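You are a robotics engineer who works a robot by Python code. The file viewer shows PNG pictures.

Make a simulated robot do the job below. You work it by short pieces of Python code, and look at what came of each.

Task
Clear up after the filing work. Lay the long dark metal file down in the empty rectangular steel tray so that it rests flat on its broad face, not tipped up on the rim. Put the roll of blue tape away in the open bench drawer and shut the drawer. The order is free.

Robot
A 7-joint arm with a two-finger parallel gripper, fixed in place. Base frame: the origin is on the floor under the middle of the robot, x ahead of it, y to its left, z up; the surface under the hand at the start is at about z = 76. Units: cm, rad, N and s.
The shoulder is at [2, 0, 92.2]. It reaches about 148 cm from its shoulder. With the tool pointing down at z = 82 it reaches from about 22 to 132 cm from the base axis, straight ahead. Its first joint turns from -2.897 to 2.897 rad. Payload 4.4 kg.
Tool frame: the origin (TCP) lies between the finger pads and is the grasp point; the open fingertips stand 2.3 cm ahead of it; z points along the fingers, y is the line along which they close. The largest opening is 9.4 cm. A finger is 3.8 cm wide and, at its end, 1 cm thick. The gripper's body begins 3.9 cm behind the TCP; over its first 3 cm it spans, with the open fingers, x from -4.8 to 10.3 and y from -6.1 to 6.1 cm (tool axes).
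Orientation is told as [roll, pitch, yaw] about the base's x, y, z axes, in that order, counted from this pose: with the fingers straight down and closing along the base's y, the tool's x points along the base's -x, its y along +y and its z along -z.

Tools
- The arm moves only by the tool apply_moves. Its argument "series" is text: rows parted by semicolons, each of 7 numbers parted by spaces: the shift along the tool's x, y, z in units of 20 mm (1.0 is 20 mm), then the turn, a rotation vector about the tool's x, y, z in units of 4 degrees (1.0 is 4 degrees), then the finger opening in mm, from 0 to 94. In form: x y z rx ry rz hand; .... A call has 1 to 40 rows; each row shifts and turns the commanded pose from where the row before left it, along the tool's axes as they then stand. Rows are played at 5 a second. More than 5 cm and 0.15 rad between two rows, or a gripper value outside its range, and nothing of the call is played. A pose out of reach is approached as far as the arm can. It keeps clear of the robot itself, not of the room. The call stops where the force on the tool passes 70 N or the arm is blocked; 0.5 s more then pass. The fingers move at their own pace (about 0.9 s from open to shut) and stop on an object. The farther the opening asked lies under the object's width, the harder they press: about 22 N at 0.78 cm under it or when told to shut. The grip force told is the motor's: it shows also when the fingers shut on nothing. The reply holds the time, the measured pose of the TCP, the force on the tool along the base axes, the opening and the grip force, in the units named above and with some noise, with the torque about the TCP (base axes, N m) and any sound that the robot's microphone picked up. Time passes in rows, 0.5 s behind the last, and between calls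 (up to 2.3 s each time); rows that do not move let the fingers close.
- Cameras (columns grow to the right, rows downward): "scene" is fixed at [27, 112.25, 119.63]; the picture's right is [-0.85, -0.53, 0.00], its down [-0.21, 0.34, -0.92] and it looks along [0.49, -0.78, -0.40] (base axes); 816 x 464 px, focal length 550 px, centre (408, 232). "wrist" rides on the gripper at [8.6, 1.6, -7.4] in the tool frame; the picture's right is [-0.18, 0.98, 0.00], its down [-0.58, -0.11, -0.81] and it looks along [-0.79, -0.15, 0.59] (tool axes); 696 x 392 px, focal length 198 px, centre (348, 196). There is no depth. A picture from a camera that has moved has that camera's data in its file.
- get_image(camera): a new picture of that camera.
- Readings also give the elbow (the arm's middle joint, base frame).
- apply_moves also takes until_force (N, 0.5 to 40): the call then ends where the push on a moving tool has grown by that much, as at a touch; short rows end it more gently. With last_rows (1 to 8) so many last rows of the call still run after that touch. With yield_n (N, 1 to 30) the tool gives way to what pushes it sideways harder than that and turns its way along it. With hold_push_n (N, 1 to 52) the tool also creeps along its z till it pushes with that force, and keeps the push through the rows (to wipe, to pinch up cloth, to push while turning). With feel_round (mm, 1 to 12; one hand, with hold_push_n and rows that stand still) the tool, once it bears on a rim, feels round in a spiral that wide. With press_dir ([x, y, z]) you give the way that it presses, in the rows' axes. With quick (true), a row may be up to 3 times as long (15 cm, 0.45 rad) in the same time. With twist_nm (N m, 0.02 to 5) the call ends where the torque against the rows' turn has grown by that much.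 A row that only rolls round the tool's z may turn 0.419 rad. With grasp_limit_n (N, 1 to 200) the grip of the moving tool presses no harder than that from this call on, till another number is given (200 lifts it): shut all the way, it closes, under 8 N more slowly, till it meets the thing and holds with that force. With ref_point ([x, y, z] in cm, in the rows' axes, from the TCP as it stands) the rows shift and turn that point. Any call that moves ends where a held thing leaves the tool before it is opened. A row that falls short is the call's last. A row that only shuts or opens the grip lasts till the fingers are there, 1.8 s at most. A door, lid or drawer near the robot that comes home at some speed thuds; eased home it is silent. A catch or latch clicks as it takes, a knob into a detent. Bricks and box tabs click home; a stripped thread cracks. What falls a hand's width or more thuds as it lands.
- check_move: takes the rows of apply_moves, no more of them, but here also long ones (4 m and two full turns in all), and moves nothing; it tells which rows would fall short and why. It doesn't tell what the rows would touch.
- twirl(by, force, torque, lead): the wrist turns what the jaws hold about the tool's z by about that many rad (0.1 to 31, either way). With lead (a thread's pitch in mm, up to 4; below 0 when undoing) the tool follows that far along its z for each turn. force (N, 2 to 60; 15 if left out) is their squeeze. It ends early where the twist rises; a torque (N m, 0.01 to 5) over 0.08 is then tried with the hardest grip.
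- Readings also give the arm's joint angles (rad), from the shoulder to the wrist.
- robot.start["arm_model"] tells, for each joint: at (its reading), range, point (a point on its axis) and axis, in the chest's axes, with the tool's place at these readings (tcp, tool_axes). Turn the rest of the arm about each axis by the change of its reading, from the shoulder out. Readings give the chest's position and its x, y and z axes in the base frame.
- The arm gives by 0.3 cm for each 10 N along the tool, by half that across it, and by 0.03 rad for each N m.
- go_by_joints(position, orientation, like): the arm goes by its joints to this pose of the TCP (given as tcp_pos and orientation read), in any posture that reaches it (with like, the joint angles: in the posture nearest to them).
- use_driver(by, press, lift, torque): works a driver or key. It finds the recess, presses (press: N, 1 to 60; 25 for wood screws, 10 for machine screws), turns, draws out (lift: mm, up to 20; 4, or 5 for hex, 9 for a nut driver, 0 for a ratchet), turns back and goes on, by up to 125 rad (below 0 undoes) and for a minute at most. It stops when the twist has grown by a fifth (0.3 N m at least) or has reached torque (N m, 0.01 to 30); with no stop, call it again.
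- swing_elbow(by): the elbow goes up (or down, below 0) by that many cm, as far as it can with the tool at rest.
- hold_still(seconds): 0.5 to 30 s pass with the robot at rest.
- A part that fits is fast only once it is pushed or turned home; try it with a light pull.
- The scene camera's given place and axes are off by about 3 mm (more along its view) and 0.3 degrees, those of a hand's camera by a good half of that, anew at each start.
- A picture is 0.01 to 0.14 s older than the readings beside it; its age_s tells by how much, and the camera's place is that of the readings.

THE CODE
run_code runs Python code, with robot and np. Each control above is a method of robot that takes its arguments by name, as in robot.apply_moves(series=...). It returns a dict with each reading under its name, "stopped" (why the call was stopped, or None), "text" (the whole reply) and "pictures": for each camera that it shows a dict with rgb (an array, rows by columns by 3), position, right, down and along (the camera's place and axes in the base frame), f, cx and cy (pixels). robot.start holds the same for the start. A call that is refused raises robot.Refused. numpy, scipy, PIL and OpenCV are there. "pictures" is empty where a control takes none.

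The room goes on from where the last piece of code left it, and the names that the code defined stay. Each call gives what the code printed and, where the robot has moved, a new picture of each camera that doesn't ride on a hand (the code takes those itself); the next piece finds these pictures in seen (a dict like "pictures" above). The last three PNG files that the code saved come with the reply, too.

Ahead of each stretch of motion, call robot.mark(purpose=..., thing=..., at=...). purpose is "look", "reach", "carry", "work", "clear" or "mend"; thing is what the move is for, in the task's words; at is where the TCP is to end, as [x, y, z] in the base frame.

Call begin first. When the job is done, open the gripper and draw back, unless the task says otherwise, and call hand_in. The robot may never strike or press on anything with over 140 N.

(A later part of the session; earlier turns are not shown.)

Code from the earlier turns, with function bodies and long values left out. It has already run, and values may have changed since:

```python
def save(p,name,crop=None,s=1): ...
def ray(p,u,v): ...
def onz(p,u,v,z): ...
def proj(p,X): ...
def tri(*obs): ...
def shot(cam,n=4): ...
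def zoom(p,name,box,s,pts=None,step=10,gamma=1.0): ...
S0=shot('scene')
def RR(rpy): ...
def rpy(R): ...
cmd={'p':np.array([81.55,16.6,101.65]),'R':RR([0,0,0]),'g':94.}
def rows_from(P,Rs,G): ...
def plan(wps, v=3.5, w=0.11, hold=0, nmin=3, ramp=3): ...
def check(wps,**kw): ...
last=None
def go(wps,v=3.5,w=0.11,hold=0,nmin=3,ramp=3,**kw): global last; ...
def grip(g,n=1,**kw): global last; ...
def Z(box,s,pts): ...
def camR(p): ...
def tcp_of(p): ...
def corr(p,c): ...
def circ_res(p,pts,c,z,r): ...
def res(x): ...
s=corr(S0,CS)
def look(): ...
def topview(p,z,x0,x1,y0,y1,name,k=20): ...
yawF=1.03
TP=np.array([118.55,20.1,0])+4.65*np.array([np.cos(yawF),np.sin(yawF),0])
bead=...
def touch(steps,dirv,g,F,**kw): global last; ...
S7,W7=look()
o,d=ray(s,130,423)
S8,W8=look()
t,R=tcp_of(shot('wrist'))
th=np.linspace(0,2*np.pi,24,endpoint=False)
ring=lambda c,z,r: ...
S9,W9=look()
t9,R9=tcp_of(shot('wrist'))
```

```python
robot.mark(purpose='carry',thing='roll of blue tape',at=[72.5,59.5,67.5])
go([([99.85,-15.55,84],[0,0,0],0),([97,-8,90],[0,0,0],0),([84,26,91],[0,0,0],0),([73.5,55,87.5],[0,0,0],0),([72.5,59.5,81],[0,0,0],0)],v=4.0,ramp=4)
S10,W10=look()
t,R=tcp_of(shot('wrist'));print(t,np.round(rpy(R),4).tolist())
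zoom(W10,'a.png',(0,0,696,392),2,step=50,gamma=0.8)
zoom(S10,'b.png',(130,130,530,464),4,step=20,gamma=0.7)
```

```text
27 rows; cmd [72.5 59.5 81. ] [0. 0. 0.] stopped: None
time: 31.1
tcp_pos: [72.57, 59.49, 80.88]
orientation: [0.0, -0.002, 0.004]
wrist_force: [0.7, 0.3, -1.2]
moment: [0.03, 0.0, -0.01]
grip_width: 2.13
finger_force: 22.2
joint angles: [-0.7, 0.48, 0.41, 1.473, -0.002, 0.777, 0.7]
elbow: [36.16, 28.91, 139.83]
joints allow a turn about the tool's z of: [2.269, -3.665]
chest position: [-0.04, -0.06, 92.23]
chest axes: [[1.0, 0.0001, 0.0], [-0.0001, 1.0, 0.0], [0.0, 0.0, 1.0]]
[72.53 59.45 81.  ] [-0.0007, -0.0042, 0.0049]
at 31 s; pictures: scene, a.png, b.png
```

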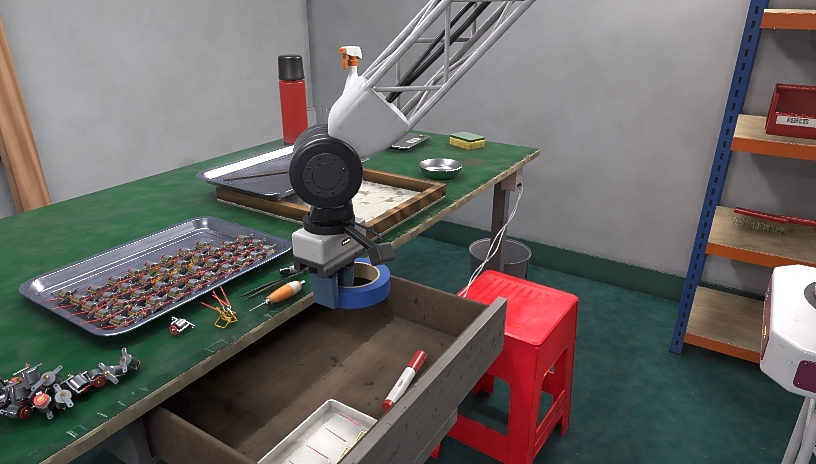

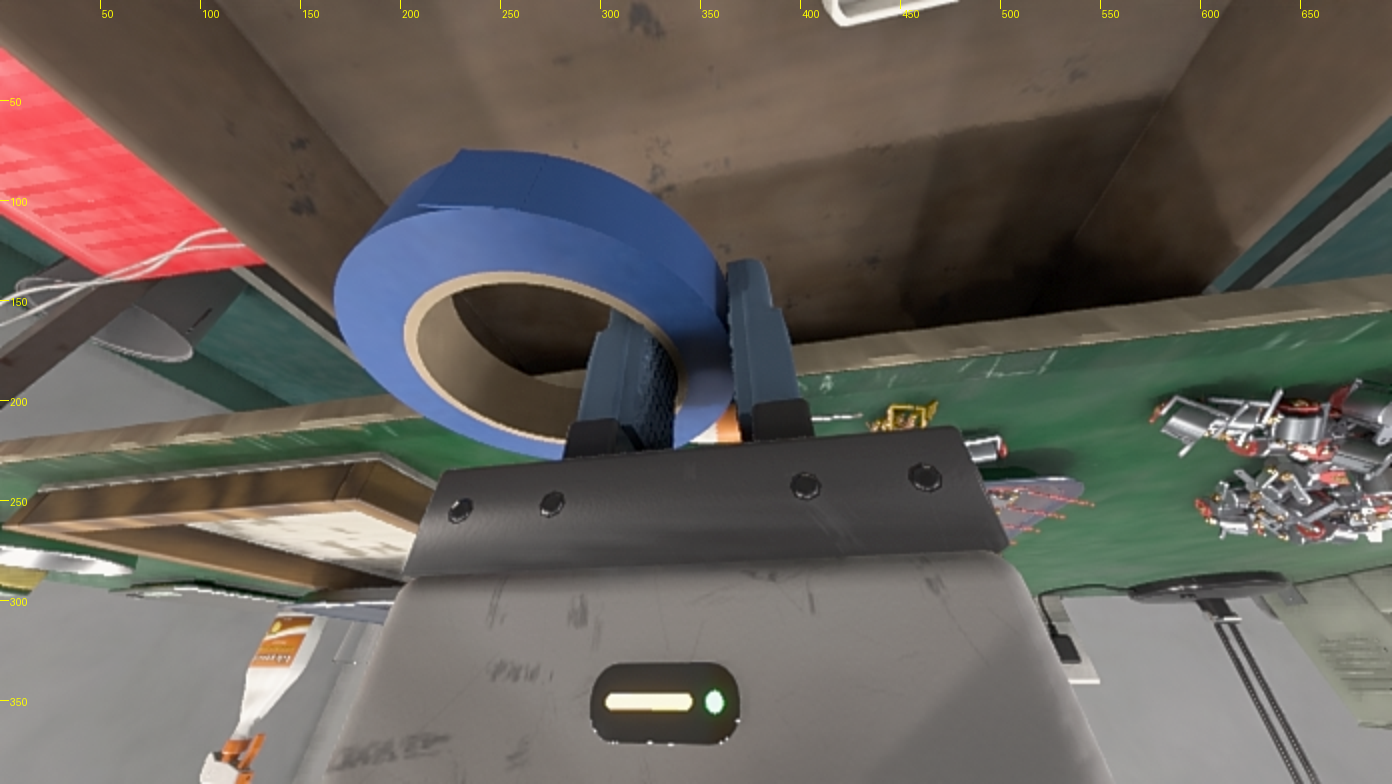

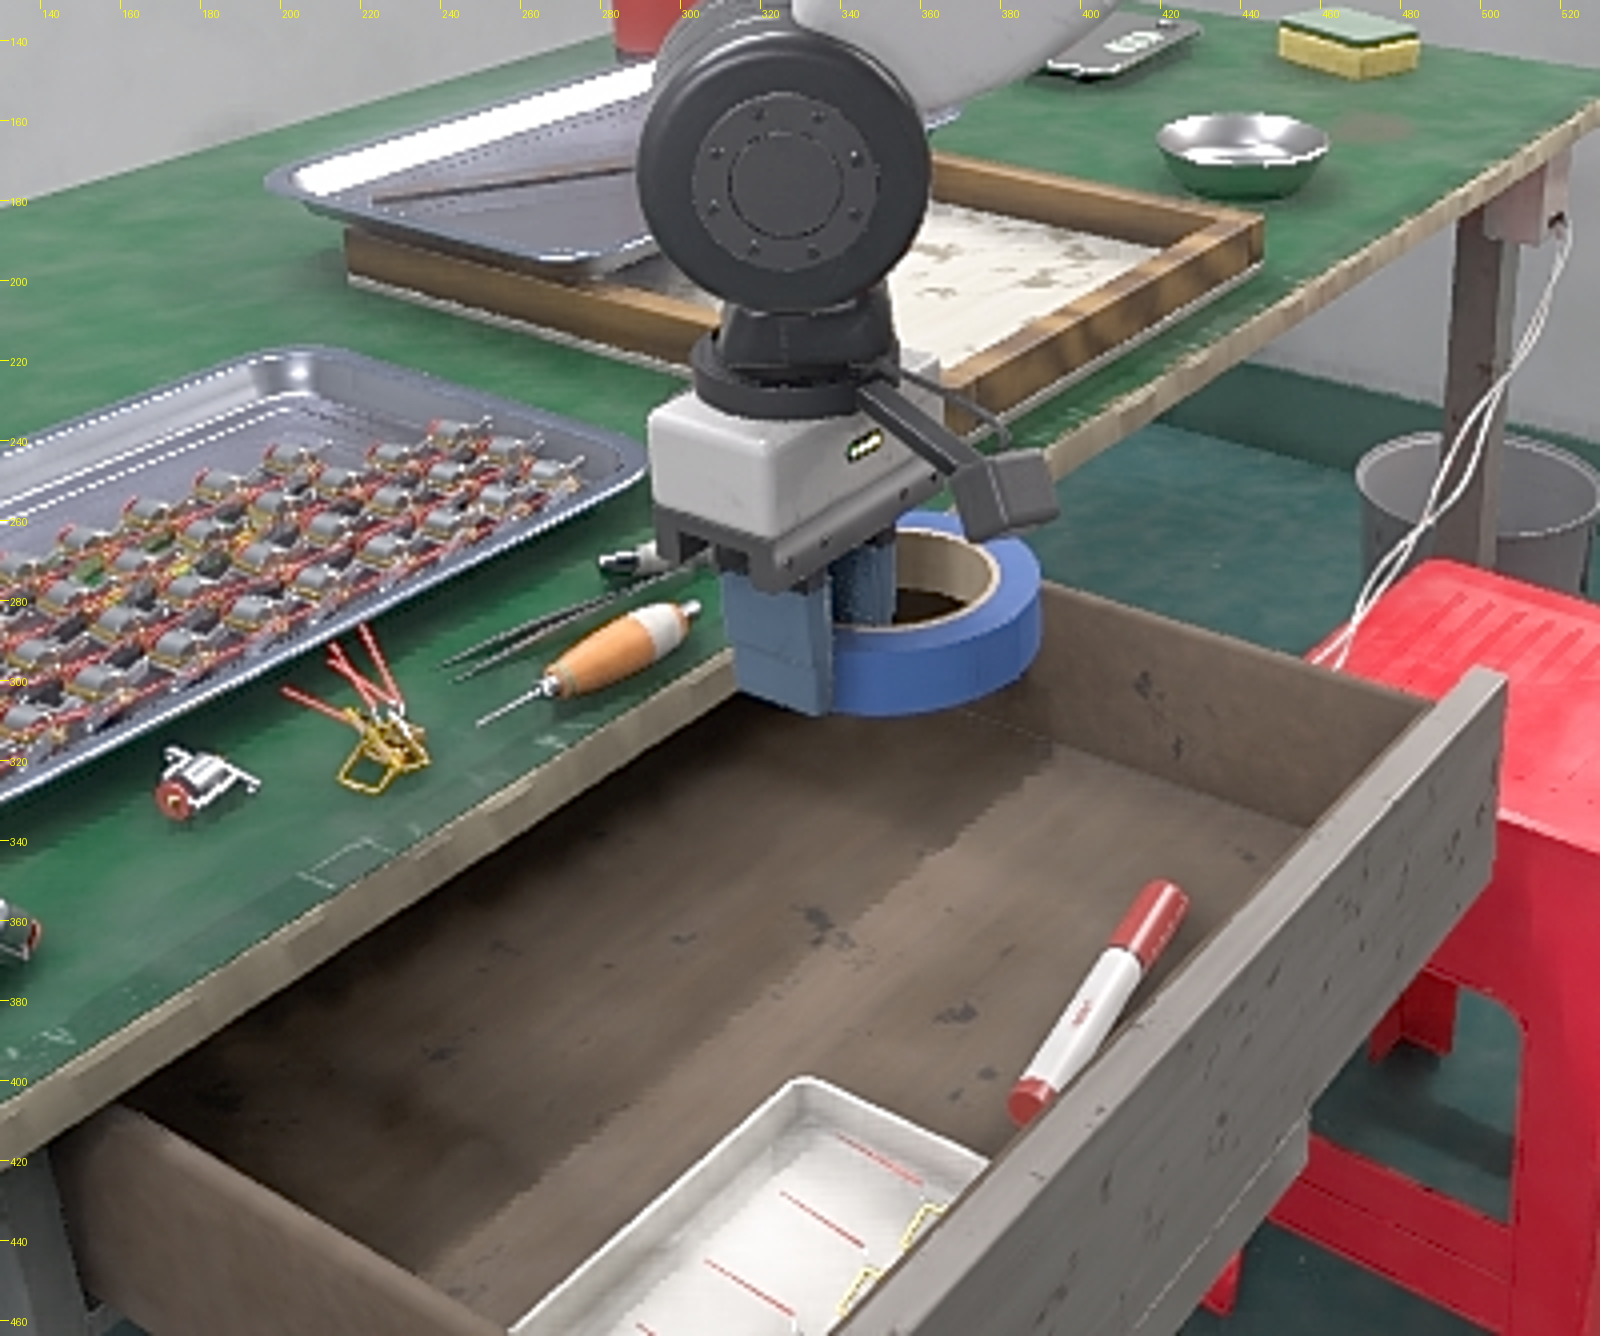

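```python
print('spot1',tri((S10,369.5,383.5),(W10,324,9)))
print('spot2',tri((S10,239.7,393.2),(W10,537.5,37)))
print('spot3',tri((S10,300.7,364.6),(W10,439,74.5)))
print('wallspot',tri((S10,416,301),(W10,151,103)))
print('box corner',tri((S10,331,399.3),(W10,420,12)))
print('table edge',onz(W10,420,183,76),onz(W10,680,154.5,76),onz(W10,100,221,76))
for z in (71,72,73): print(z,onz(W10,10,33,z),onz(W10,120,123,z),onz(W10,690,62,z),onz(W10,610,140,z),onz(s,368,268.5,z),onz(s,160,405.5,z))
zoom(S0,'a.png',(330,280,530,464),7,gamma=0.7)
zoom(S0,'b.png',(40,370,240,464),7,gamma=0.5)
```

```text
spot1 (array([67.67, 58.13, 64.64]), array([0.01, 0.01]))
spot2 (array([73.21, 75.16, 70.77]), array([2.44, 2.44]))
spot3 (array([72.29, 66.94, 71.59]), array([0.55, 0.55]))
wallspot (array([70.56, 39.83, 69.05]), array([0.04, 0.04]))
box corner (array([68.78, 65.92, 66.78]), array([0.09, 0.09]))
table edge [79.36 65.16 76.  ] [79.44 85.66 76.  ] [79.81 26.33 76.  ]
71 [63.92 37.18 71.  ] [71.01 37.   71.  ] [74.52 85.69 71.  ] [82.02 86.04 71.  ] [82.83 37.35 71.  ] [83.   82.15 71.  ]
72 [63.91 38.56 72.  ] [70.59 38.39 72.  ] [73.89 84.26 72.  ] [80.96 84.58 72.  ] [81.68 38.89 72.  ] [81.84 82.77 72.  ]
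73 [63.9  39.94 73.  ] [70.17 39.78 73.  ] [73.27 82.82 73.  ] [79.9  83.13 73.  ] [80.53 40.44 73.  ] [80.68 83.39 73.  ]
at 31 s; pictures: a.png, b.png
```

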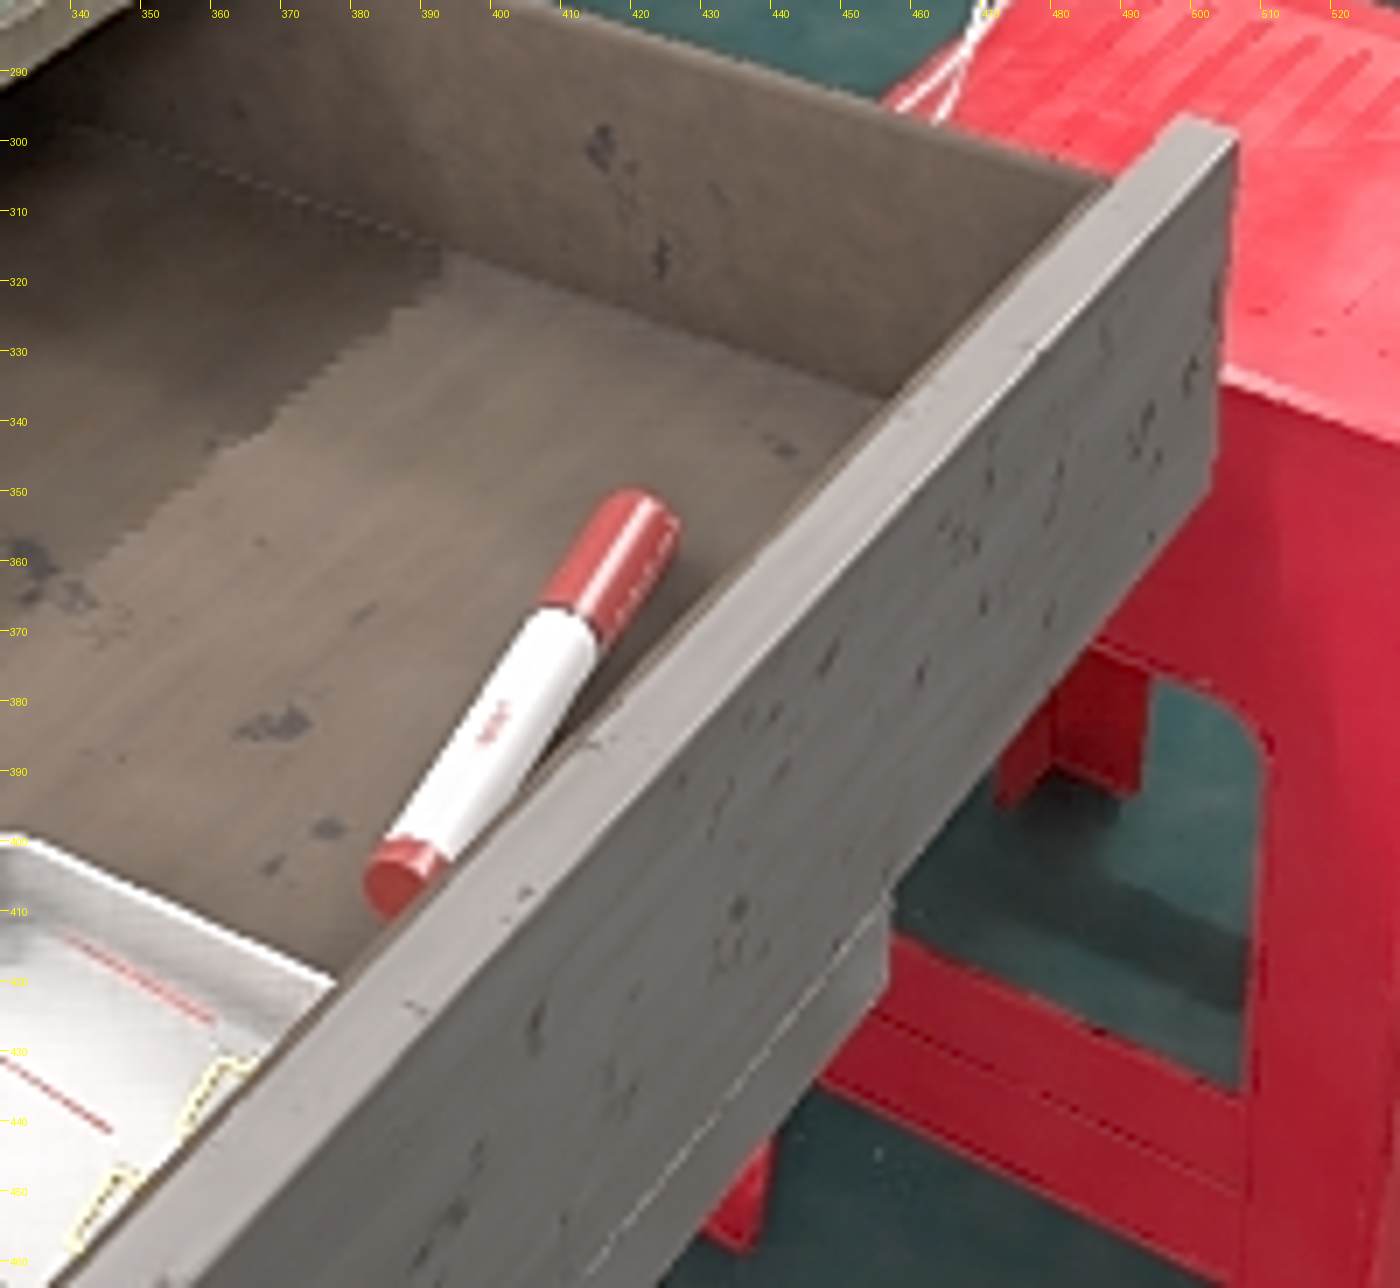

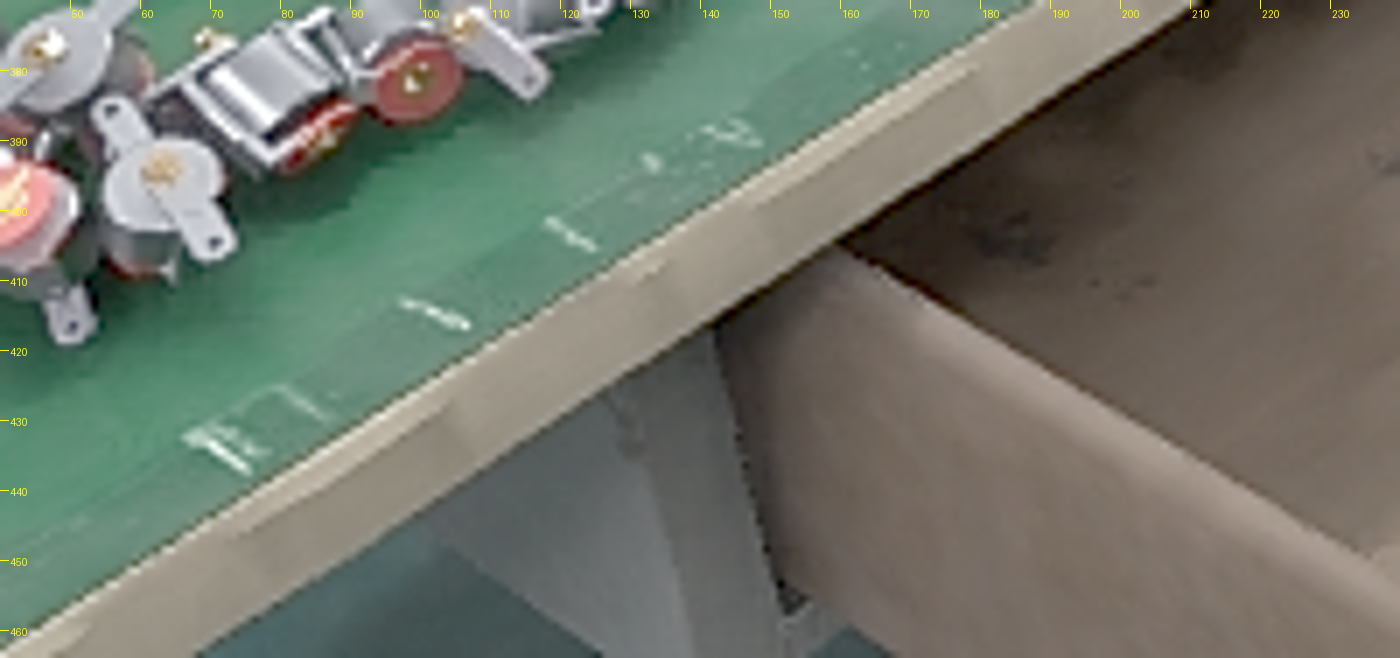

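```python
robot.mark(purpose='carry',thing='roll of blue tape',at=[72.1,59.5,67.3])
go([([72.1,59.5,78],[0,0,0],0),([72.1,59.5,68.5],[0,0,0],0)],v=2.2,ramp=3)
touch([0.25,0.2,0.2]+[0.15]*9,[0,0,-1],0,3.0)
S11,W11=look()
t,R=tcp_of(shot('wrist'));print(t,np.round(rpy(R),4).tolist())
zoom(W11,'a.png',(0,0,696,392),2,step=50,gamma=0.7)
zoom(S11,'b.png',(130,200,530,464),4,step=20,gamma=0.7)
```

```text
9 rows; cmd [72.1 59.5 68.5] [0. 0. 0.] stopped: None
time: 33.2
tcp_pos: [72.15, 59.28, 68.41]
orientation: [0.0, -0.002, 0.004]
wrist_force: [0.4, -1.0, 0.1]
moment: [0.04, 0.03, -0.02]
grip_width: 2.13
finger_force: 22.3
joint angles: [-0.702, 0.583, 0.471, 1.443, -0.003, 0.646, 0.702]
elbow: [40.45, 32.51, 133.09]
joints allow a turn about the tool's z of: [2.269, -3.665]
chest position: [-0.04, -0.06, 92.23]
chest axes: [[1.0, 0.0, 0.0], [0.0, 1.0, 0.0], [0.0, 0.0, 1.0]]
stopped in row 7: the force on the tool changed by as much as was asked; the commanded pose now lies on the row's line, as far along as the tool got
time: 35.0
tcp_pos: [72.3, 59.47, 67.57]
orientation: [-0.002, -0.002, 0.004]
wrist_force: [0.2, 0.8, 1.3]
moment: [0.06, 0.03, 0.03]
grip_width: 2.1
finger_force: 21.9
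joint angles: [-0.702, 0.593, 0.473, 1.436, -0.003, 0.639, 0.703]
elbow: [41.0, 32.87, 132.09]
joints allow a turn about the tool's z of: [2.269, -3.665]
chest position: [-0.04, -0.06, 92.23]
chest axes: [[1.0, 0.0, 0.0], [0.0, 1.0, 0.0], [0.0, 0.0, 1.0]]
stopped in row 7: the force on the tool changed by as much as was asked; the commanded pose now lies on the row's line, as far along as the tool got
[72.26 59.45 67.54] [-0.001, -0.0024, 0.0035]
at 35 s; pictures: scene, a.png, b.png
```

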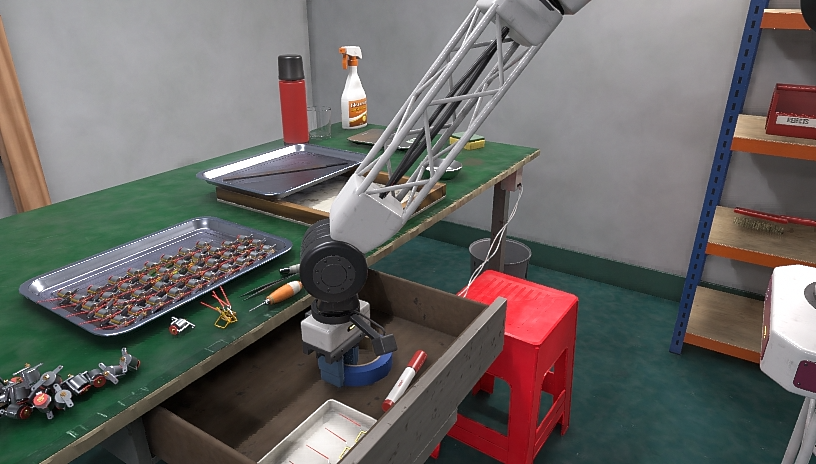

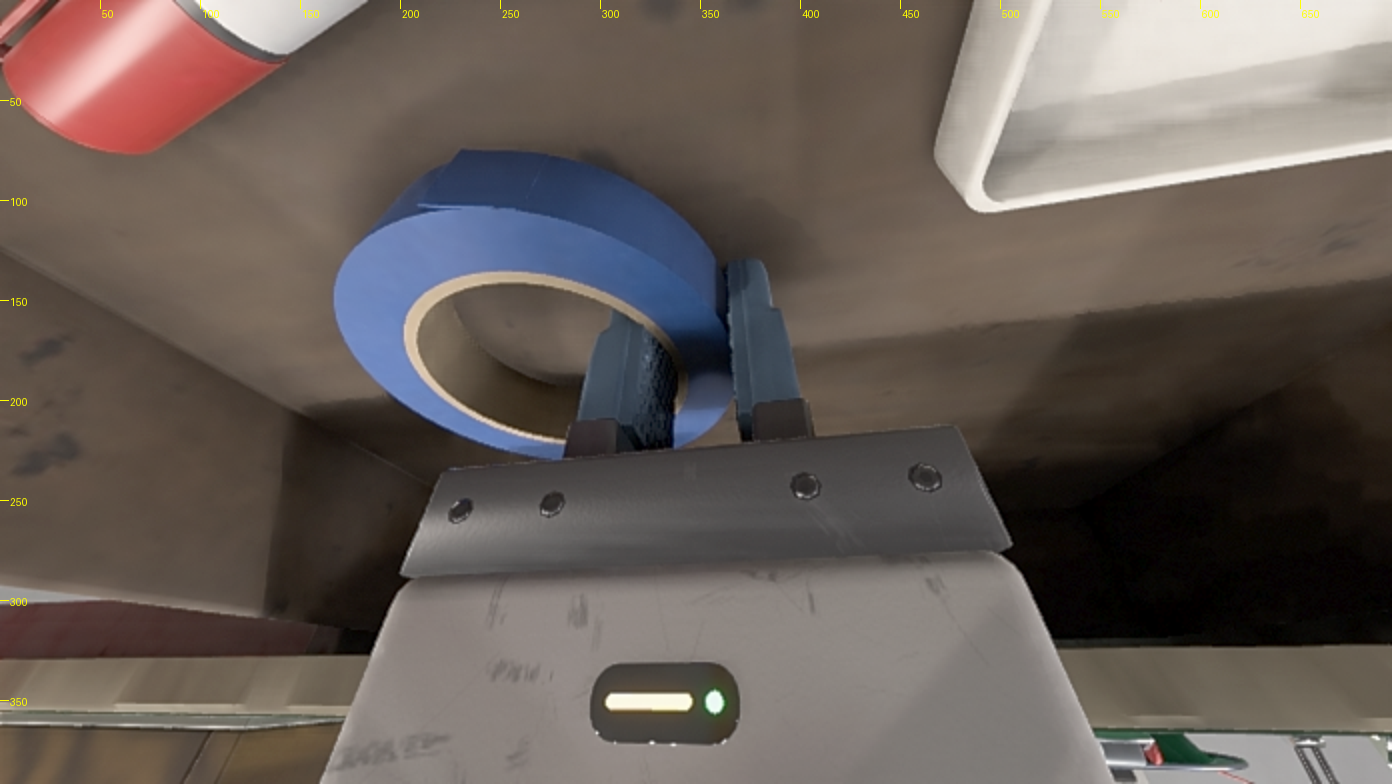

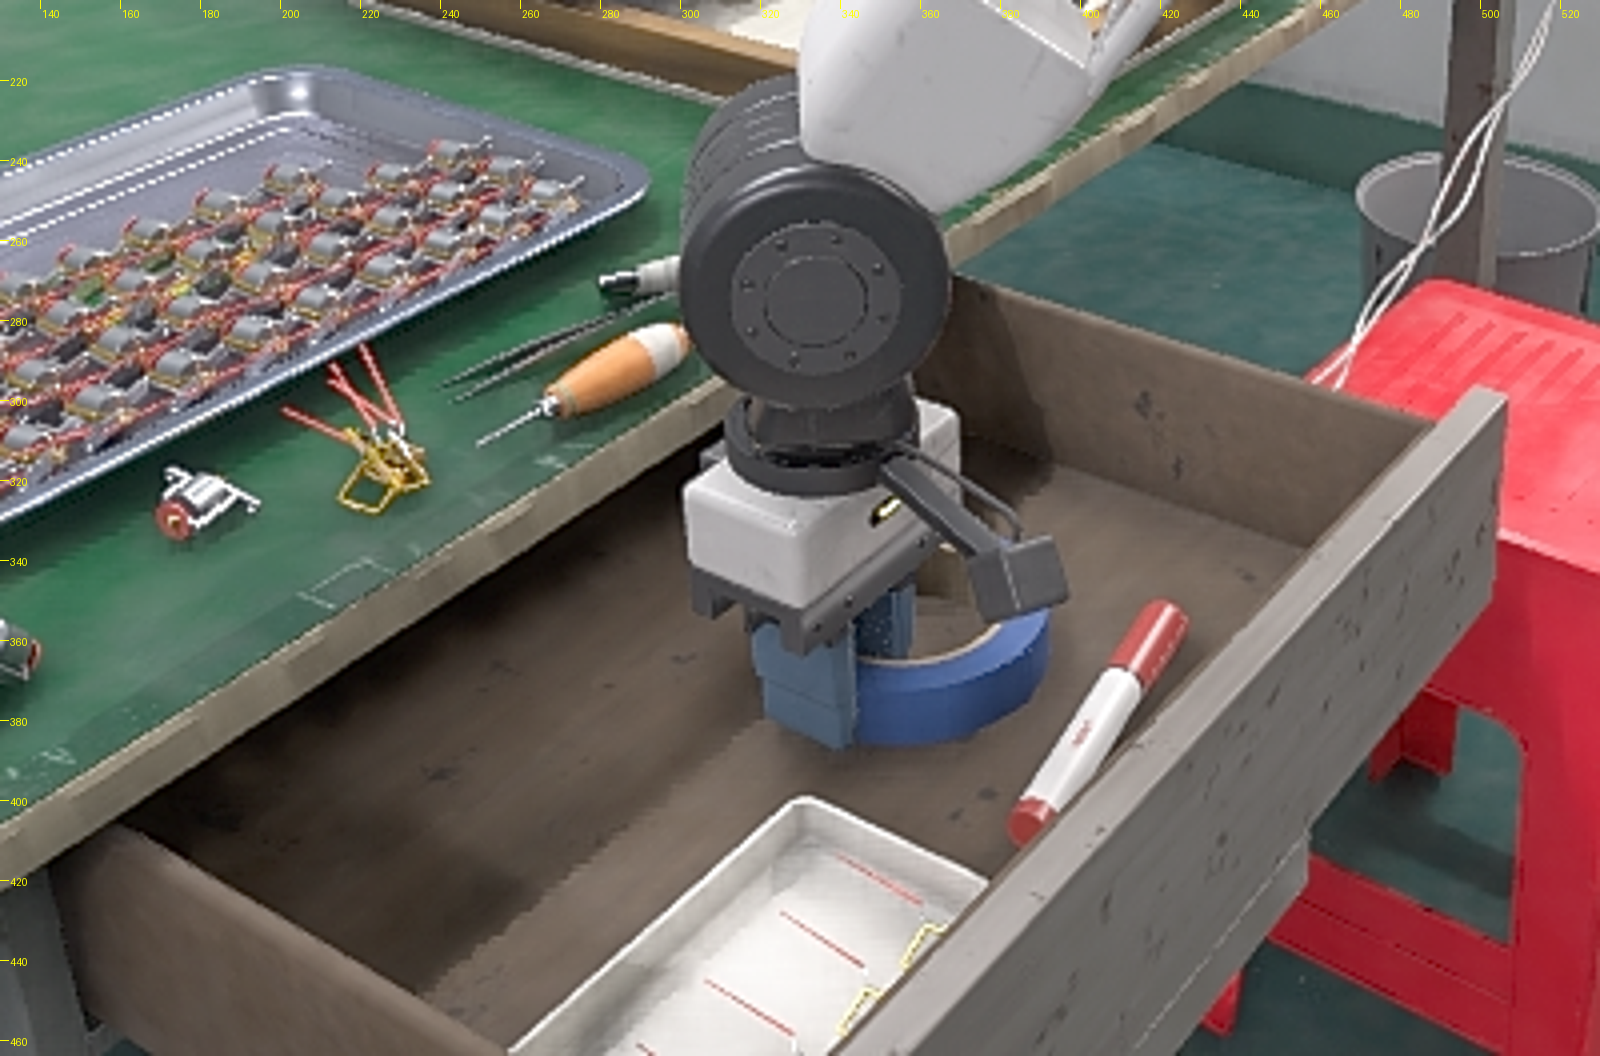

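```python
cmd['p']=np.array([72.12,59.5,67.55])
for u,v in [(142,417),(151,457),(127,428),(138,462)]:
    o,d=ray(s,u,v); print([o+d*(y-o[1])/d[1] for y in (84,85.5)])
for u,v in [(503,350),(457,409),(457,421),(414,463)]:
    o,d=ray(s,u,v); print(o+d*(54.8-o[0])/d[0])
PT=-1.1
wps=[([72.1,59.5,73],[0,0,0],46),([69,59.8,80.5],[0,-0.12,0],40),([58,60.8,82],[0,-0.5,0],20),([49.5,61.5,77],[0,-0.9,0],15),([49.3,61.5,68],[0,PT,0],15)]
P,Rs,G=plan(wps,v=3,w=0.1)
pts=np.array([[x,0,z] for x in (-1.9,0,1.9) for z in np.linspace(-3.9,2.3,6)]+[[x,0,z] for x in np.linspace(-4.8,10.3,12) for z in (-3.9,-7,-10)])
def boxd(X,x0,x1,z0,z1): return np.hypot(np.maximum(0,np.maximum(x0-X[:,0],X[:,0]-x1)),np.maximum(0,np.maximum(z0-X[:,2],X[:,2]-z1))).min()
for p,R in zip(P,Rs):
    X=p+R.apply(pts); print(p,round(rpy(R)[1],2),round(boxd(X,54.5,58,61,74),1),round(boxd(X,79.5,150,73.8,76),1))
check(wps+[([80,61.5,68],[0,PT,0],15)],v=3,w=0.1)
```

```text
[array([84.36, 84.  , 69.88]), array([81.31, 85.5 , 72.52])]
[array([84.57, 84.  , 63.02]), array([81.51, 85.5 , 66.01])]
[array([88.93, 84.  , 65.78]), array([85.63, 85.5 , 68.63])]
[array([88.35, 84.  , 60.01]), array([85.09, 85.5 , 63.17])]
[54.8  36.82 62.77]
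[54.8  53.94 62.66]
[54.8  53.74 60.21]
[54.8  66.13 62.78]
[72.12 59.5  67.77] 0.0 3.8 2.6
[72.12 59.5  69.24] 0.0 3.8 2.6
[72.11 59.5  71.89] 0.0 4.2 2.6
[71.88 59.52 74.84] -0.03 5.7 4.1
[70.84 59.62 78.06] -0.07 7.6 6.6
[69.35 59.77 80.28] -0.11 9.0 8.3
[67.42 59.95 81.  ] -0.19 8.8 10.3
[64.56 60.21 81.51] -0.29 7.2 13.0
[61.36 60.5  81.85] -0.39 5.6 16.1
[58.47 60.76 82.  ] -0.48 5.1 18.9
[55.94 60.97 81.73] -0.58 4.8 21.3
[53.28 61.2  80.76] -0.67 4.0 23.7
[51.   61.38 79.32] -0.77 4.0 25.7
[49.65 61.49 77.64] -0.86 3.8 26.9
[49.43 61.5  75.72] -0.94 2.8 27.1
[49.35 61.5  73.03] -1.0 2.2 27.2
[49.31 61.5  70.02] -1.06 2.3 27.5
[49.3  61.5  68.27] -1.1 2.3 27.7
[49.3 61.5 68. ] -1.1 2.3 27.8
29 every row is in reach
at 35 s; pictures: scene
```

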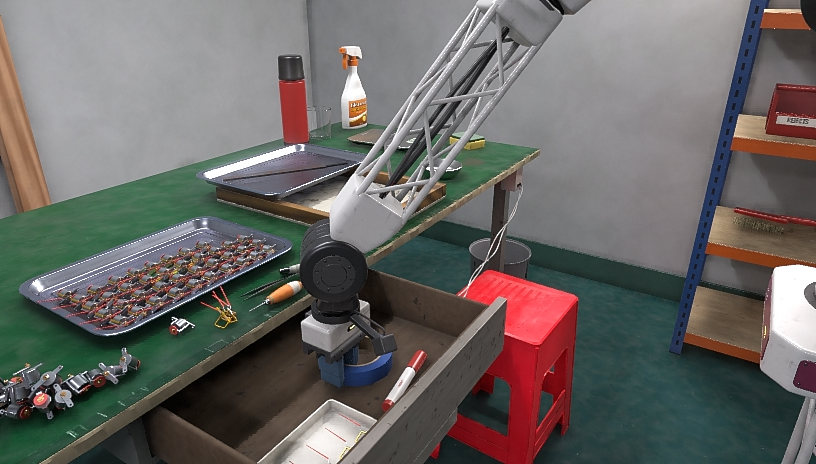

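```python
robot.mark(purpose='clear',thing='roll of blue tape',at=[71.5,59.5,77])
grip(44,1)
go([([72.1,59.5,72],[0,0,0],44),([71.5,59.55,77],[0,-0.03,0],44)],v=2.6,ramp=2)
robot.mark(purpose='reach',thing='bench drawer',at=[49.3,61.5,68])
wps=[([68,59.9,81],[0,-0.15,0],38),([58,60.8,82],[0,-0.5,0],22),([49.3,61.5,77],[0,-0.9,0],15),([49.3,61.5,68],[0,PT,0],15)]
go(wps,v=3,w=0.09)
S12,W12=look()
t,R=tcp_of(shot('wrist'));print(t,np.round(rpy(R),4).tolist())
zoom(W12,'a.png',(0,0,696,392),2,step=50,gamma=0.7,pts=[[54.8,y,z] for y in (53.8,61.5,69.2) for z in (60.2,62.7,73)])
```

```text
time: 35.8
tcp_pos: [72.29, 59.47, 67.56]
orientation: [-0.002, -0.002, 0.004]
wrist_force: [1.0, 0.5, 0.2]
mean force: [-0.13, -0.07, 0.05]
moment: [-0.02, 0.03, -0.03]
grip_width: 4.41
finger_force: 0.1
joint angles: [-0.702, 0.593, 0.473, 1.436, -0.003, 0.639, 0.703]
elbow: [41.0, 32.87, 132.09]
joints allow a turn about the tool's z of: [2.269, -3.665]
chest position: [-0.04, -0.06, 92.23]
chest axes: [[1.0, 0.0, 0.0], [0.0, 1.0, 0.0], [0.0, 0.0, 1.0]]
6 rows; cmd [71.5  59.55 77.  ] [ 0.   -0.03  0.  ] stopped: None
time: 37.3
tcp_pos: [71.59, 59.49, 77.02]
orientation: [-0.001, -0.029, 0.004]
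wrist_force: [-0.2, -0.3, -0.2]
moment: [-0.02, 0.02, 0.0]
grip_width: 4.41
finger_force: 0.1
joint angles: [-0.71, 0.492, 0.445, 1.478, -0.028, 0.707, 0.73]
elbow: [36.83, 30.21, 138.08]
joints allow a turn about the tool's z of: [2.269, -3.665]
chest position: [-0.04, -0.06, 92.23]
chest axes: [[1.0, 0.0, 0.0], [0.0, 1.0, 0.0], [0.0, 0.0, 1.0]]
17 rows; cmd [49.3 61.5 68. ] [ 0.  -1.1  0. ] stopped: None
time: 41.2
tcp_pos: [49.32, 61.41, 67.88]
orientation: [0.003, -1.096, -0.004]
wrist_force: [0.7, 0.0, -0.1]
moment: [-0.02, -0.02, 0.0]
grip_width: 1.56
finger_force: 0.0
joint angles: [-1.096, 0.106, 1.199, 1.384, -1.773, 0.942, 2.641]
elbow: [19.12, 33.4, 129.89]
joints allow a turn about the tool's z of: [0.524, -5.934]
chest position: [-0.04, -0.06, 92.23]
chest axes: [[1.0, 0.0, 0.0], [0.0, 1.0, 0.0], [0.0, 0.0, 1.0]]
[49.24 61.52 68.  ] [-0.0008, -1.098, -0.0033]
at 41 s; pictures: scene, a.png
```

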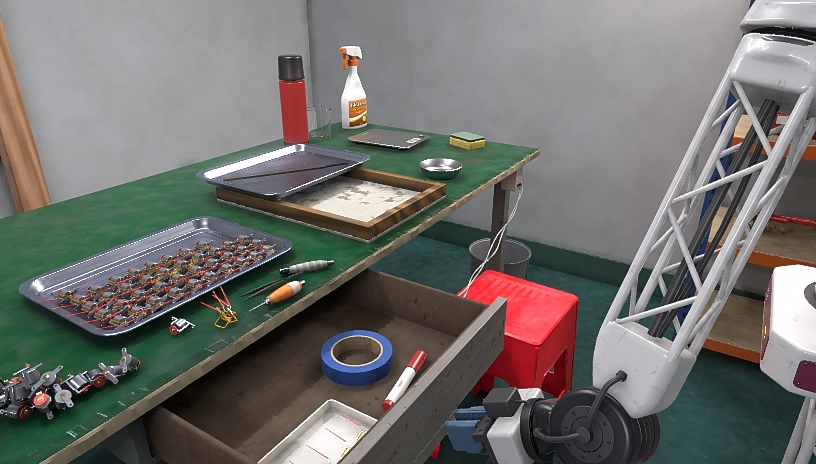

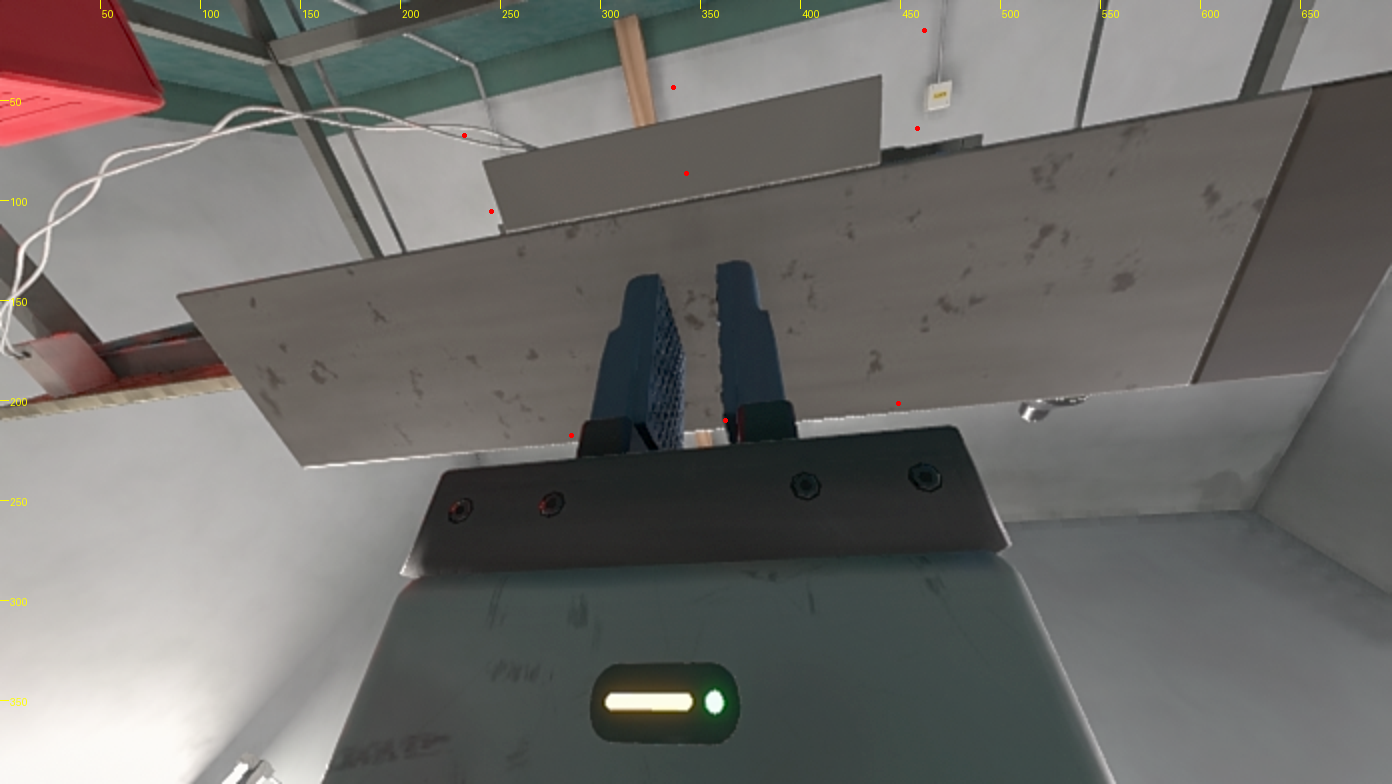

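```python
a=tri((S12,506.5,299.5),(W12,151,233.5));b=tri((S12,503,350),(W12,88.5,147.5));c=tri((s,457,421),(W12,241.5,80.7));print(a,b,c)
xf=np.mean([a[0][0],b[0][0]]);print('front',xf,'contact tcp x',xf-2.9)
robot.mark(purpose='work',thing='bench drawer',at=[77.5,61.5,68])
steps=[0.3,0.5,0.5,0.4,0.35,0.35,0.4,0.5,0.65,0.8,0.95]+[1.1]*15+[0.95,0.8,0.6,0.4,0.2]
P=[cmd['p']+np.array([d,0,0]) for d in np.cumsum(steps)];print(P[-1])
assert 53.5<xf<56
r=robot.apply_moves(series='; '.join(rows_from(P,[cmd['R']]*len(P),[15]*len(P))));last=r;print(r['stopped'],r['text'])
cmd['p']=P[-1] if not r['stopped'] else np.array(r['tcp_pos'])
S13,W13=look()
zoom(W13,'a.png',(0,0,696,392),2,step=50,gamma=0.7)
zoom(S13,'b.png',(100,230,500,464),4,step=20,gamma=0.7)
```

```text
(array([54.67, 37.64, 73.27]), array([0.03, 0.03])) (array([54.45, 38.  , 63.6 ]), array([0.09, 0.09])) (array([54.39, 54.48, 61.08]), array([0.09, 0.09]))
front 54.56144189789234 contact tcp x 51.66144189789234
[74.45 61.5  68.  ]
None time: 47.7
tcp_pos: [74.44, 61.46, 67.95]
orientation: [0.01, -1.101, -0.009]
wrist_force: [-5.3, -2.3, -0.2]
moment: [0.01, -0.03, 0.04]
grip_width: 1.48
finger_force: 0.0
joint angles: [-0.826, 0.319, 1.084, 1.148, -1.937, 0.778, 2.525]
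elbow: [32.26, 32.92, 124.97]
joints allow a turn about the tool's z of: [0.698, -5.76]
chest position: [-0.04, -0.06, 92.23]
chest axes: [[1.0, 0.0, 0.0], [0.0, 1.0, 0.0], [0.0, 0.0, 1.0]]
at 48 s; pictures: scene, a.png, b.png
```

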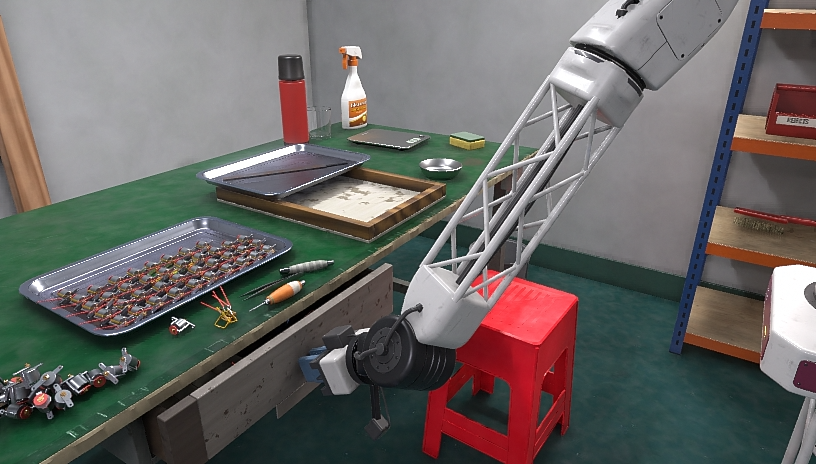

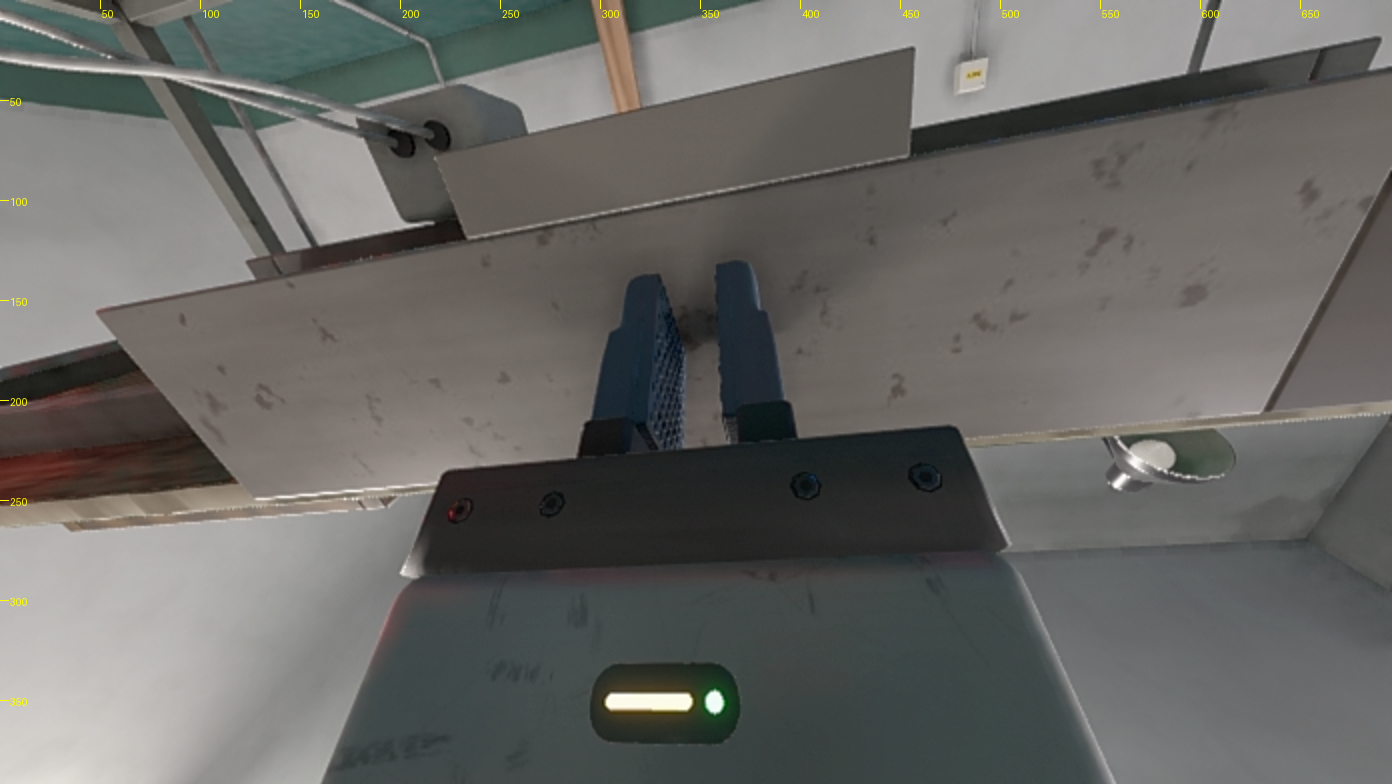

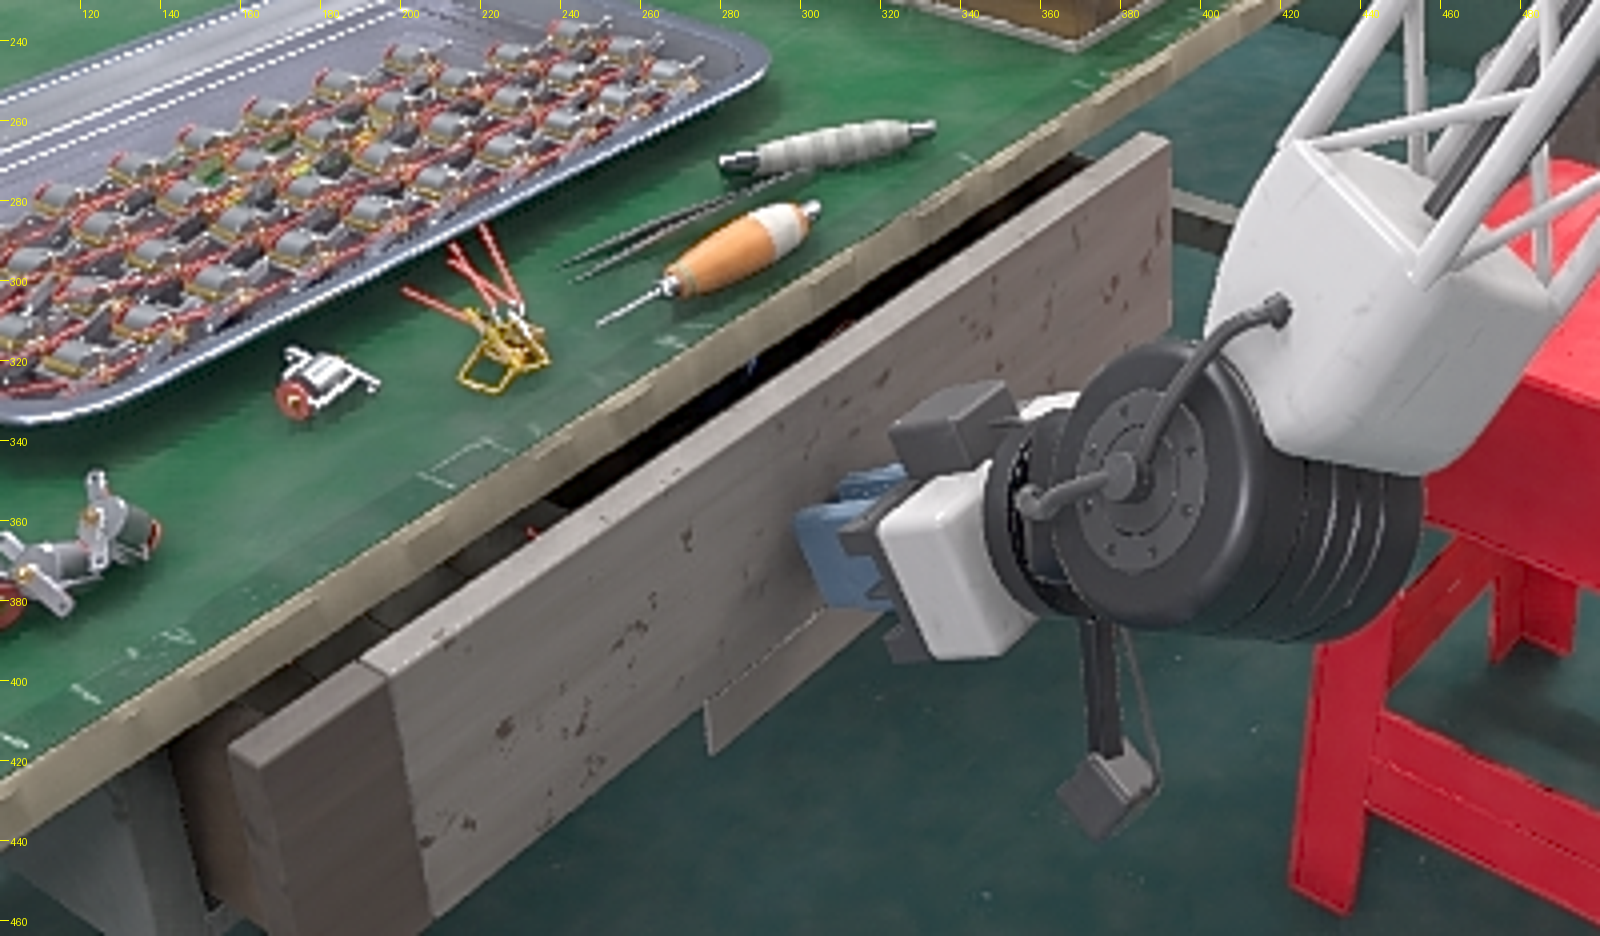

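```python
robot.mark(purpose='work',thing='bench drawer',at=[78,61.5,68])
touch([0.3]*20,[1,0,0],15,12)
S14,W14=look()
t,R=tcp_of(shot('wrist'));print(t,np.round(rpy(R),4).tolist())
zoom(W14,'a.png',(0,0,696,392),2,step=50,gamma=0.7)
zoom(S14,'b.png',(80,230,480,464),4,step=20,gamma=0.6)
```

```text
stopped in row 10: the force on the tool changed by as much as was asked; the commanded pose now lies on the row's line, as far along as the tool got
time: 50.3
tcp_pos: [76.83, 61.28, 67.94]
orientation: [0.01, -1.103, -0.009]
wrist_force: [-2.0, -0.1, 1.1]
moment: [-0.03, -0.02, -0.04]
grip_width: 1.53
finger_force: 0.1
joint angles: [-0.805, 0.346, 1.072, 1.117, -1.943, 0.761, 2.508]
elbow: [33.64, 33.12, 124.53]
joints allow a turn about the tool's z of: [0.698, -5.585]
chest position: [-0.04, -0.06, 92.23]
chest axes: [[1.0, 0.0, 0.0], [0.0, 1.0, 0.0], [0.0, 0.0, 1.0]]
heard: thud
stopped in row 10: the force on the tool changed by as much as was asked; the commanded pose now lies on the row's line, as far along as the tool got
[76.73 61.46 67.86] [0.0049, -1.1026, -0.0038]
at 50 s; pictures: scene, a.png, b.png
```

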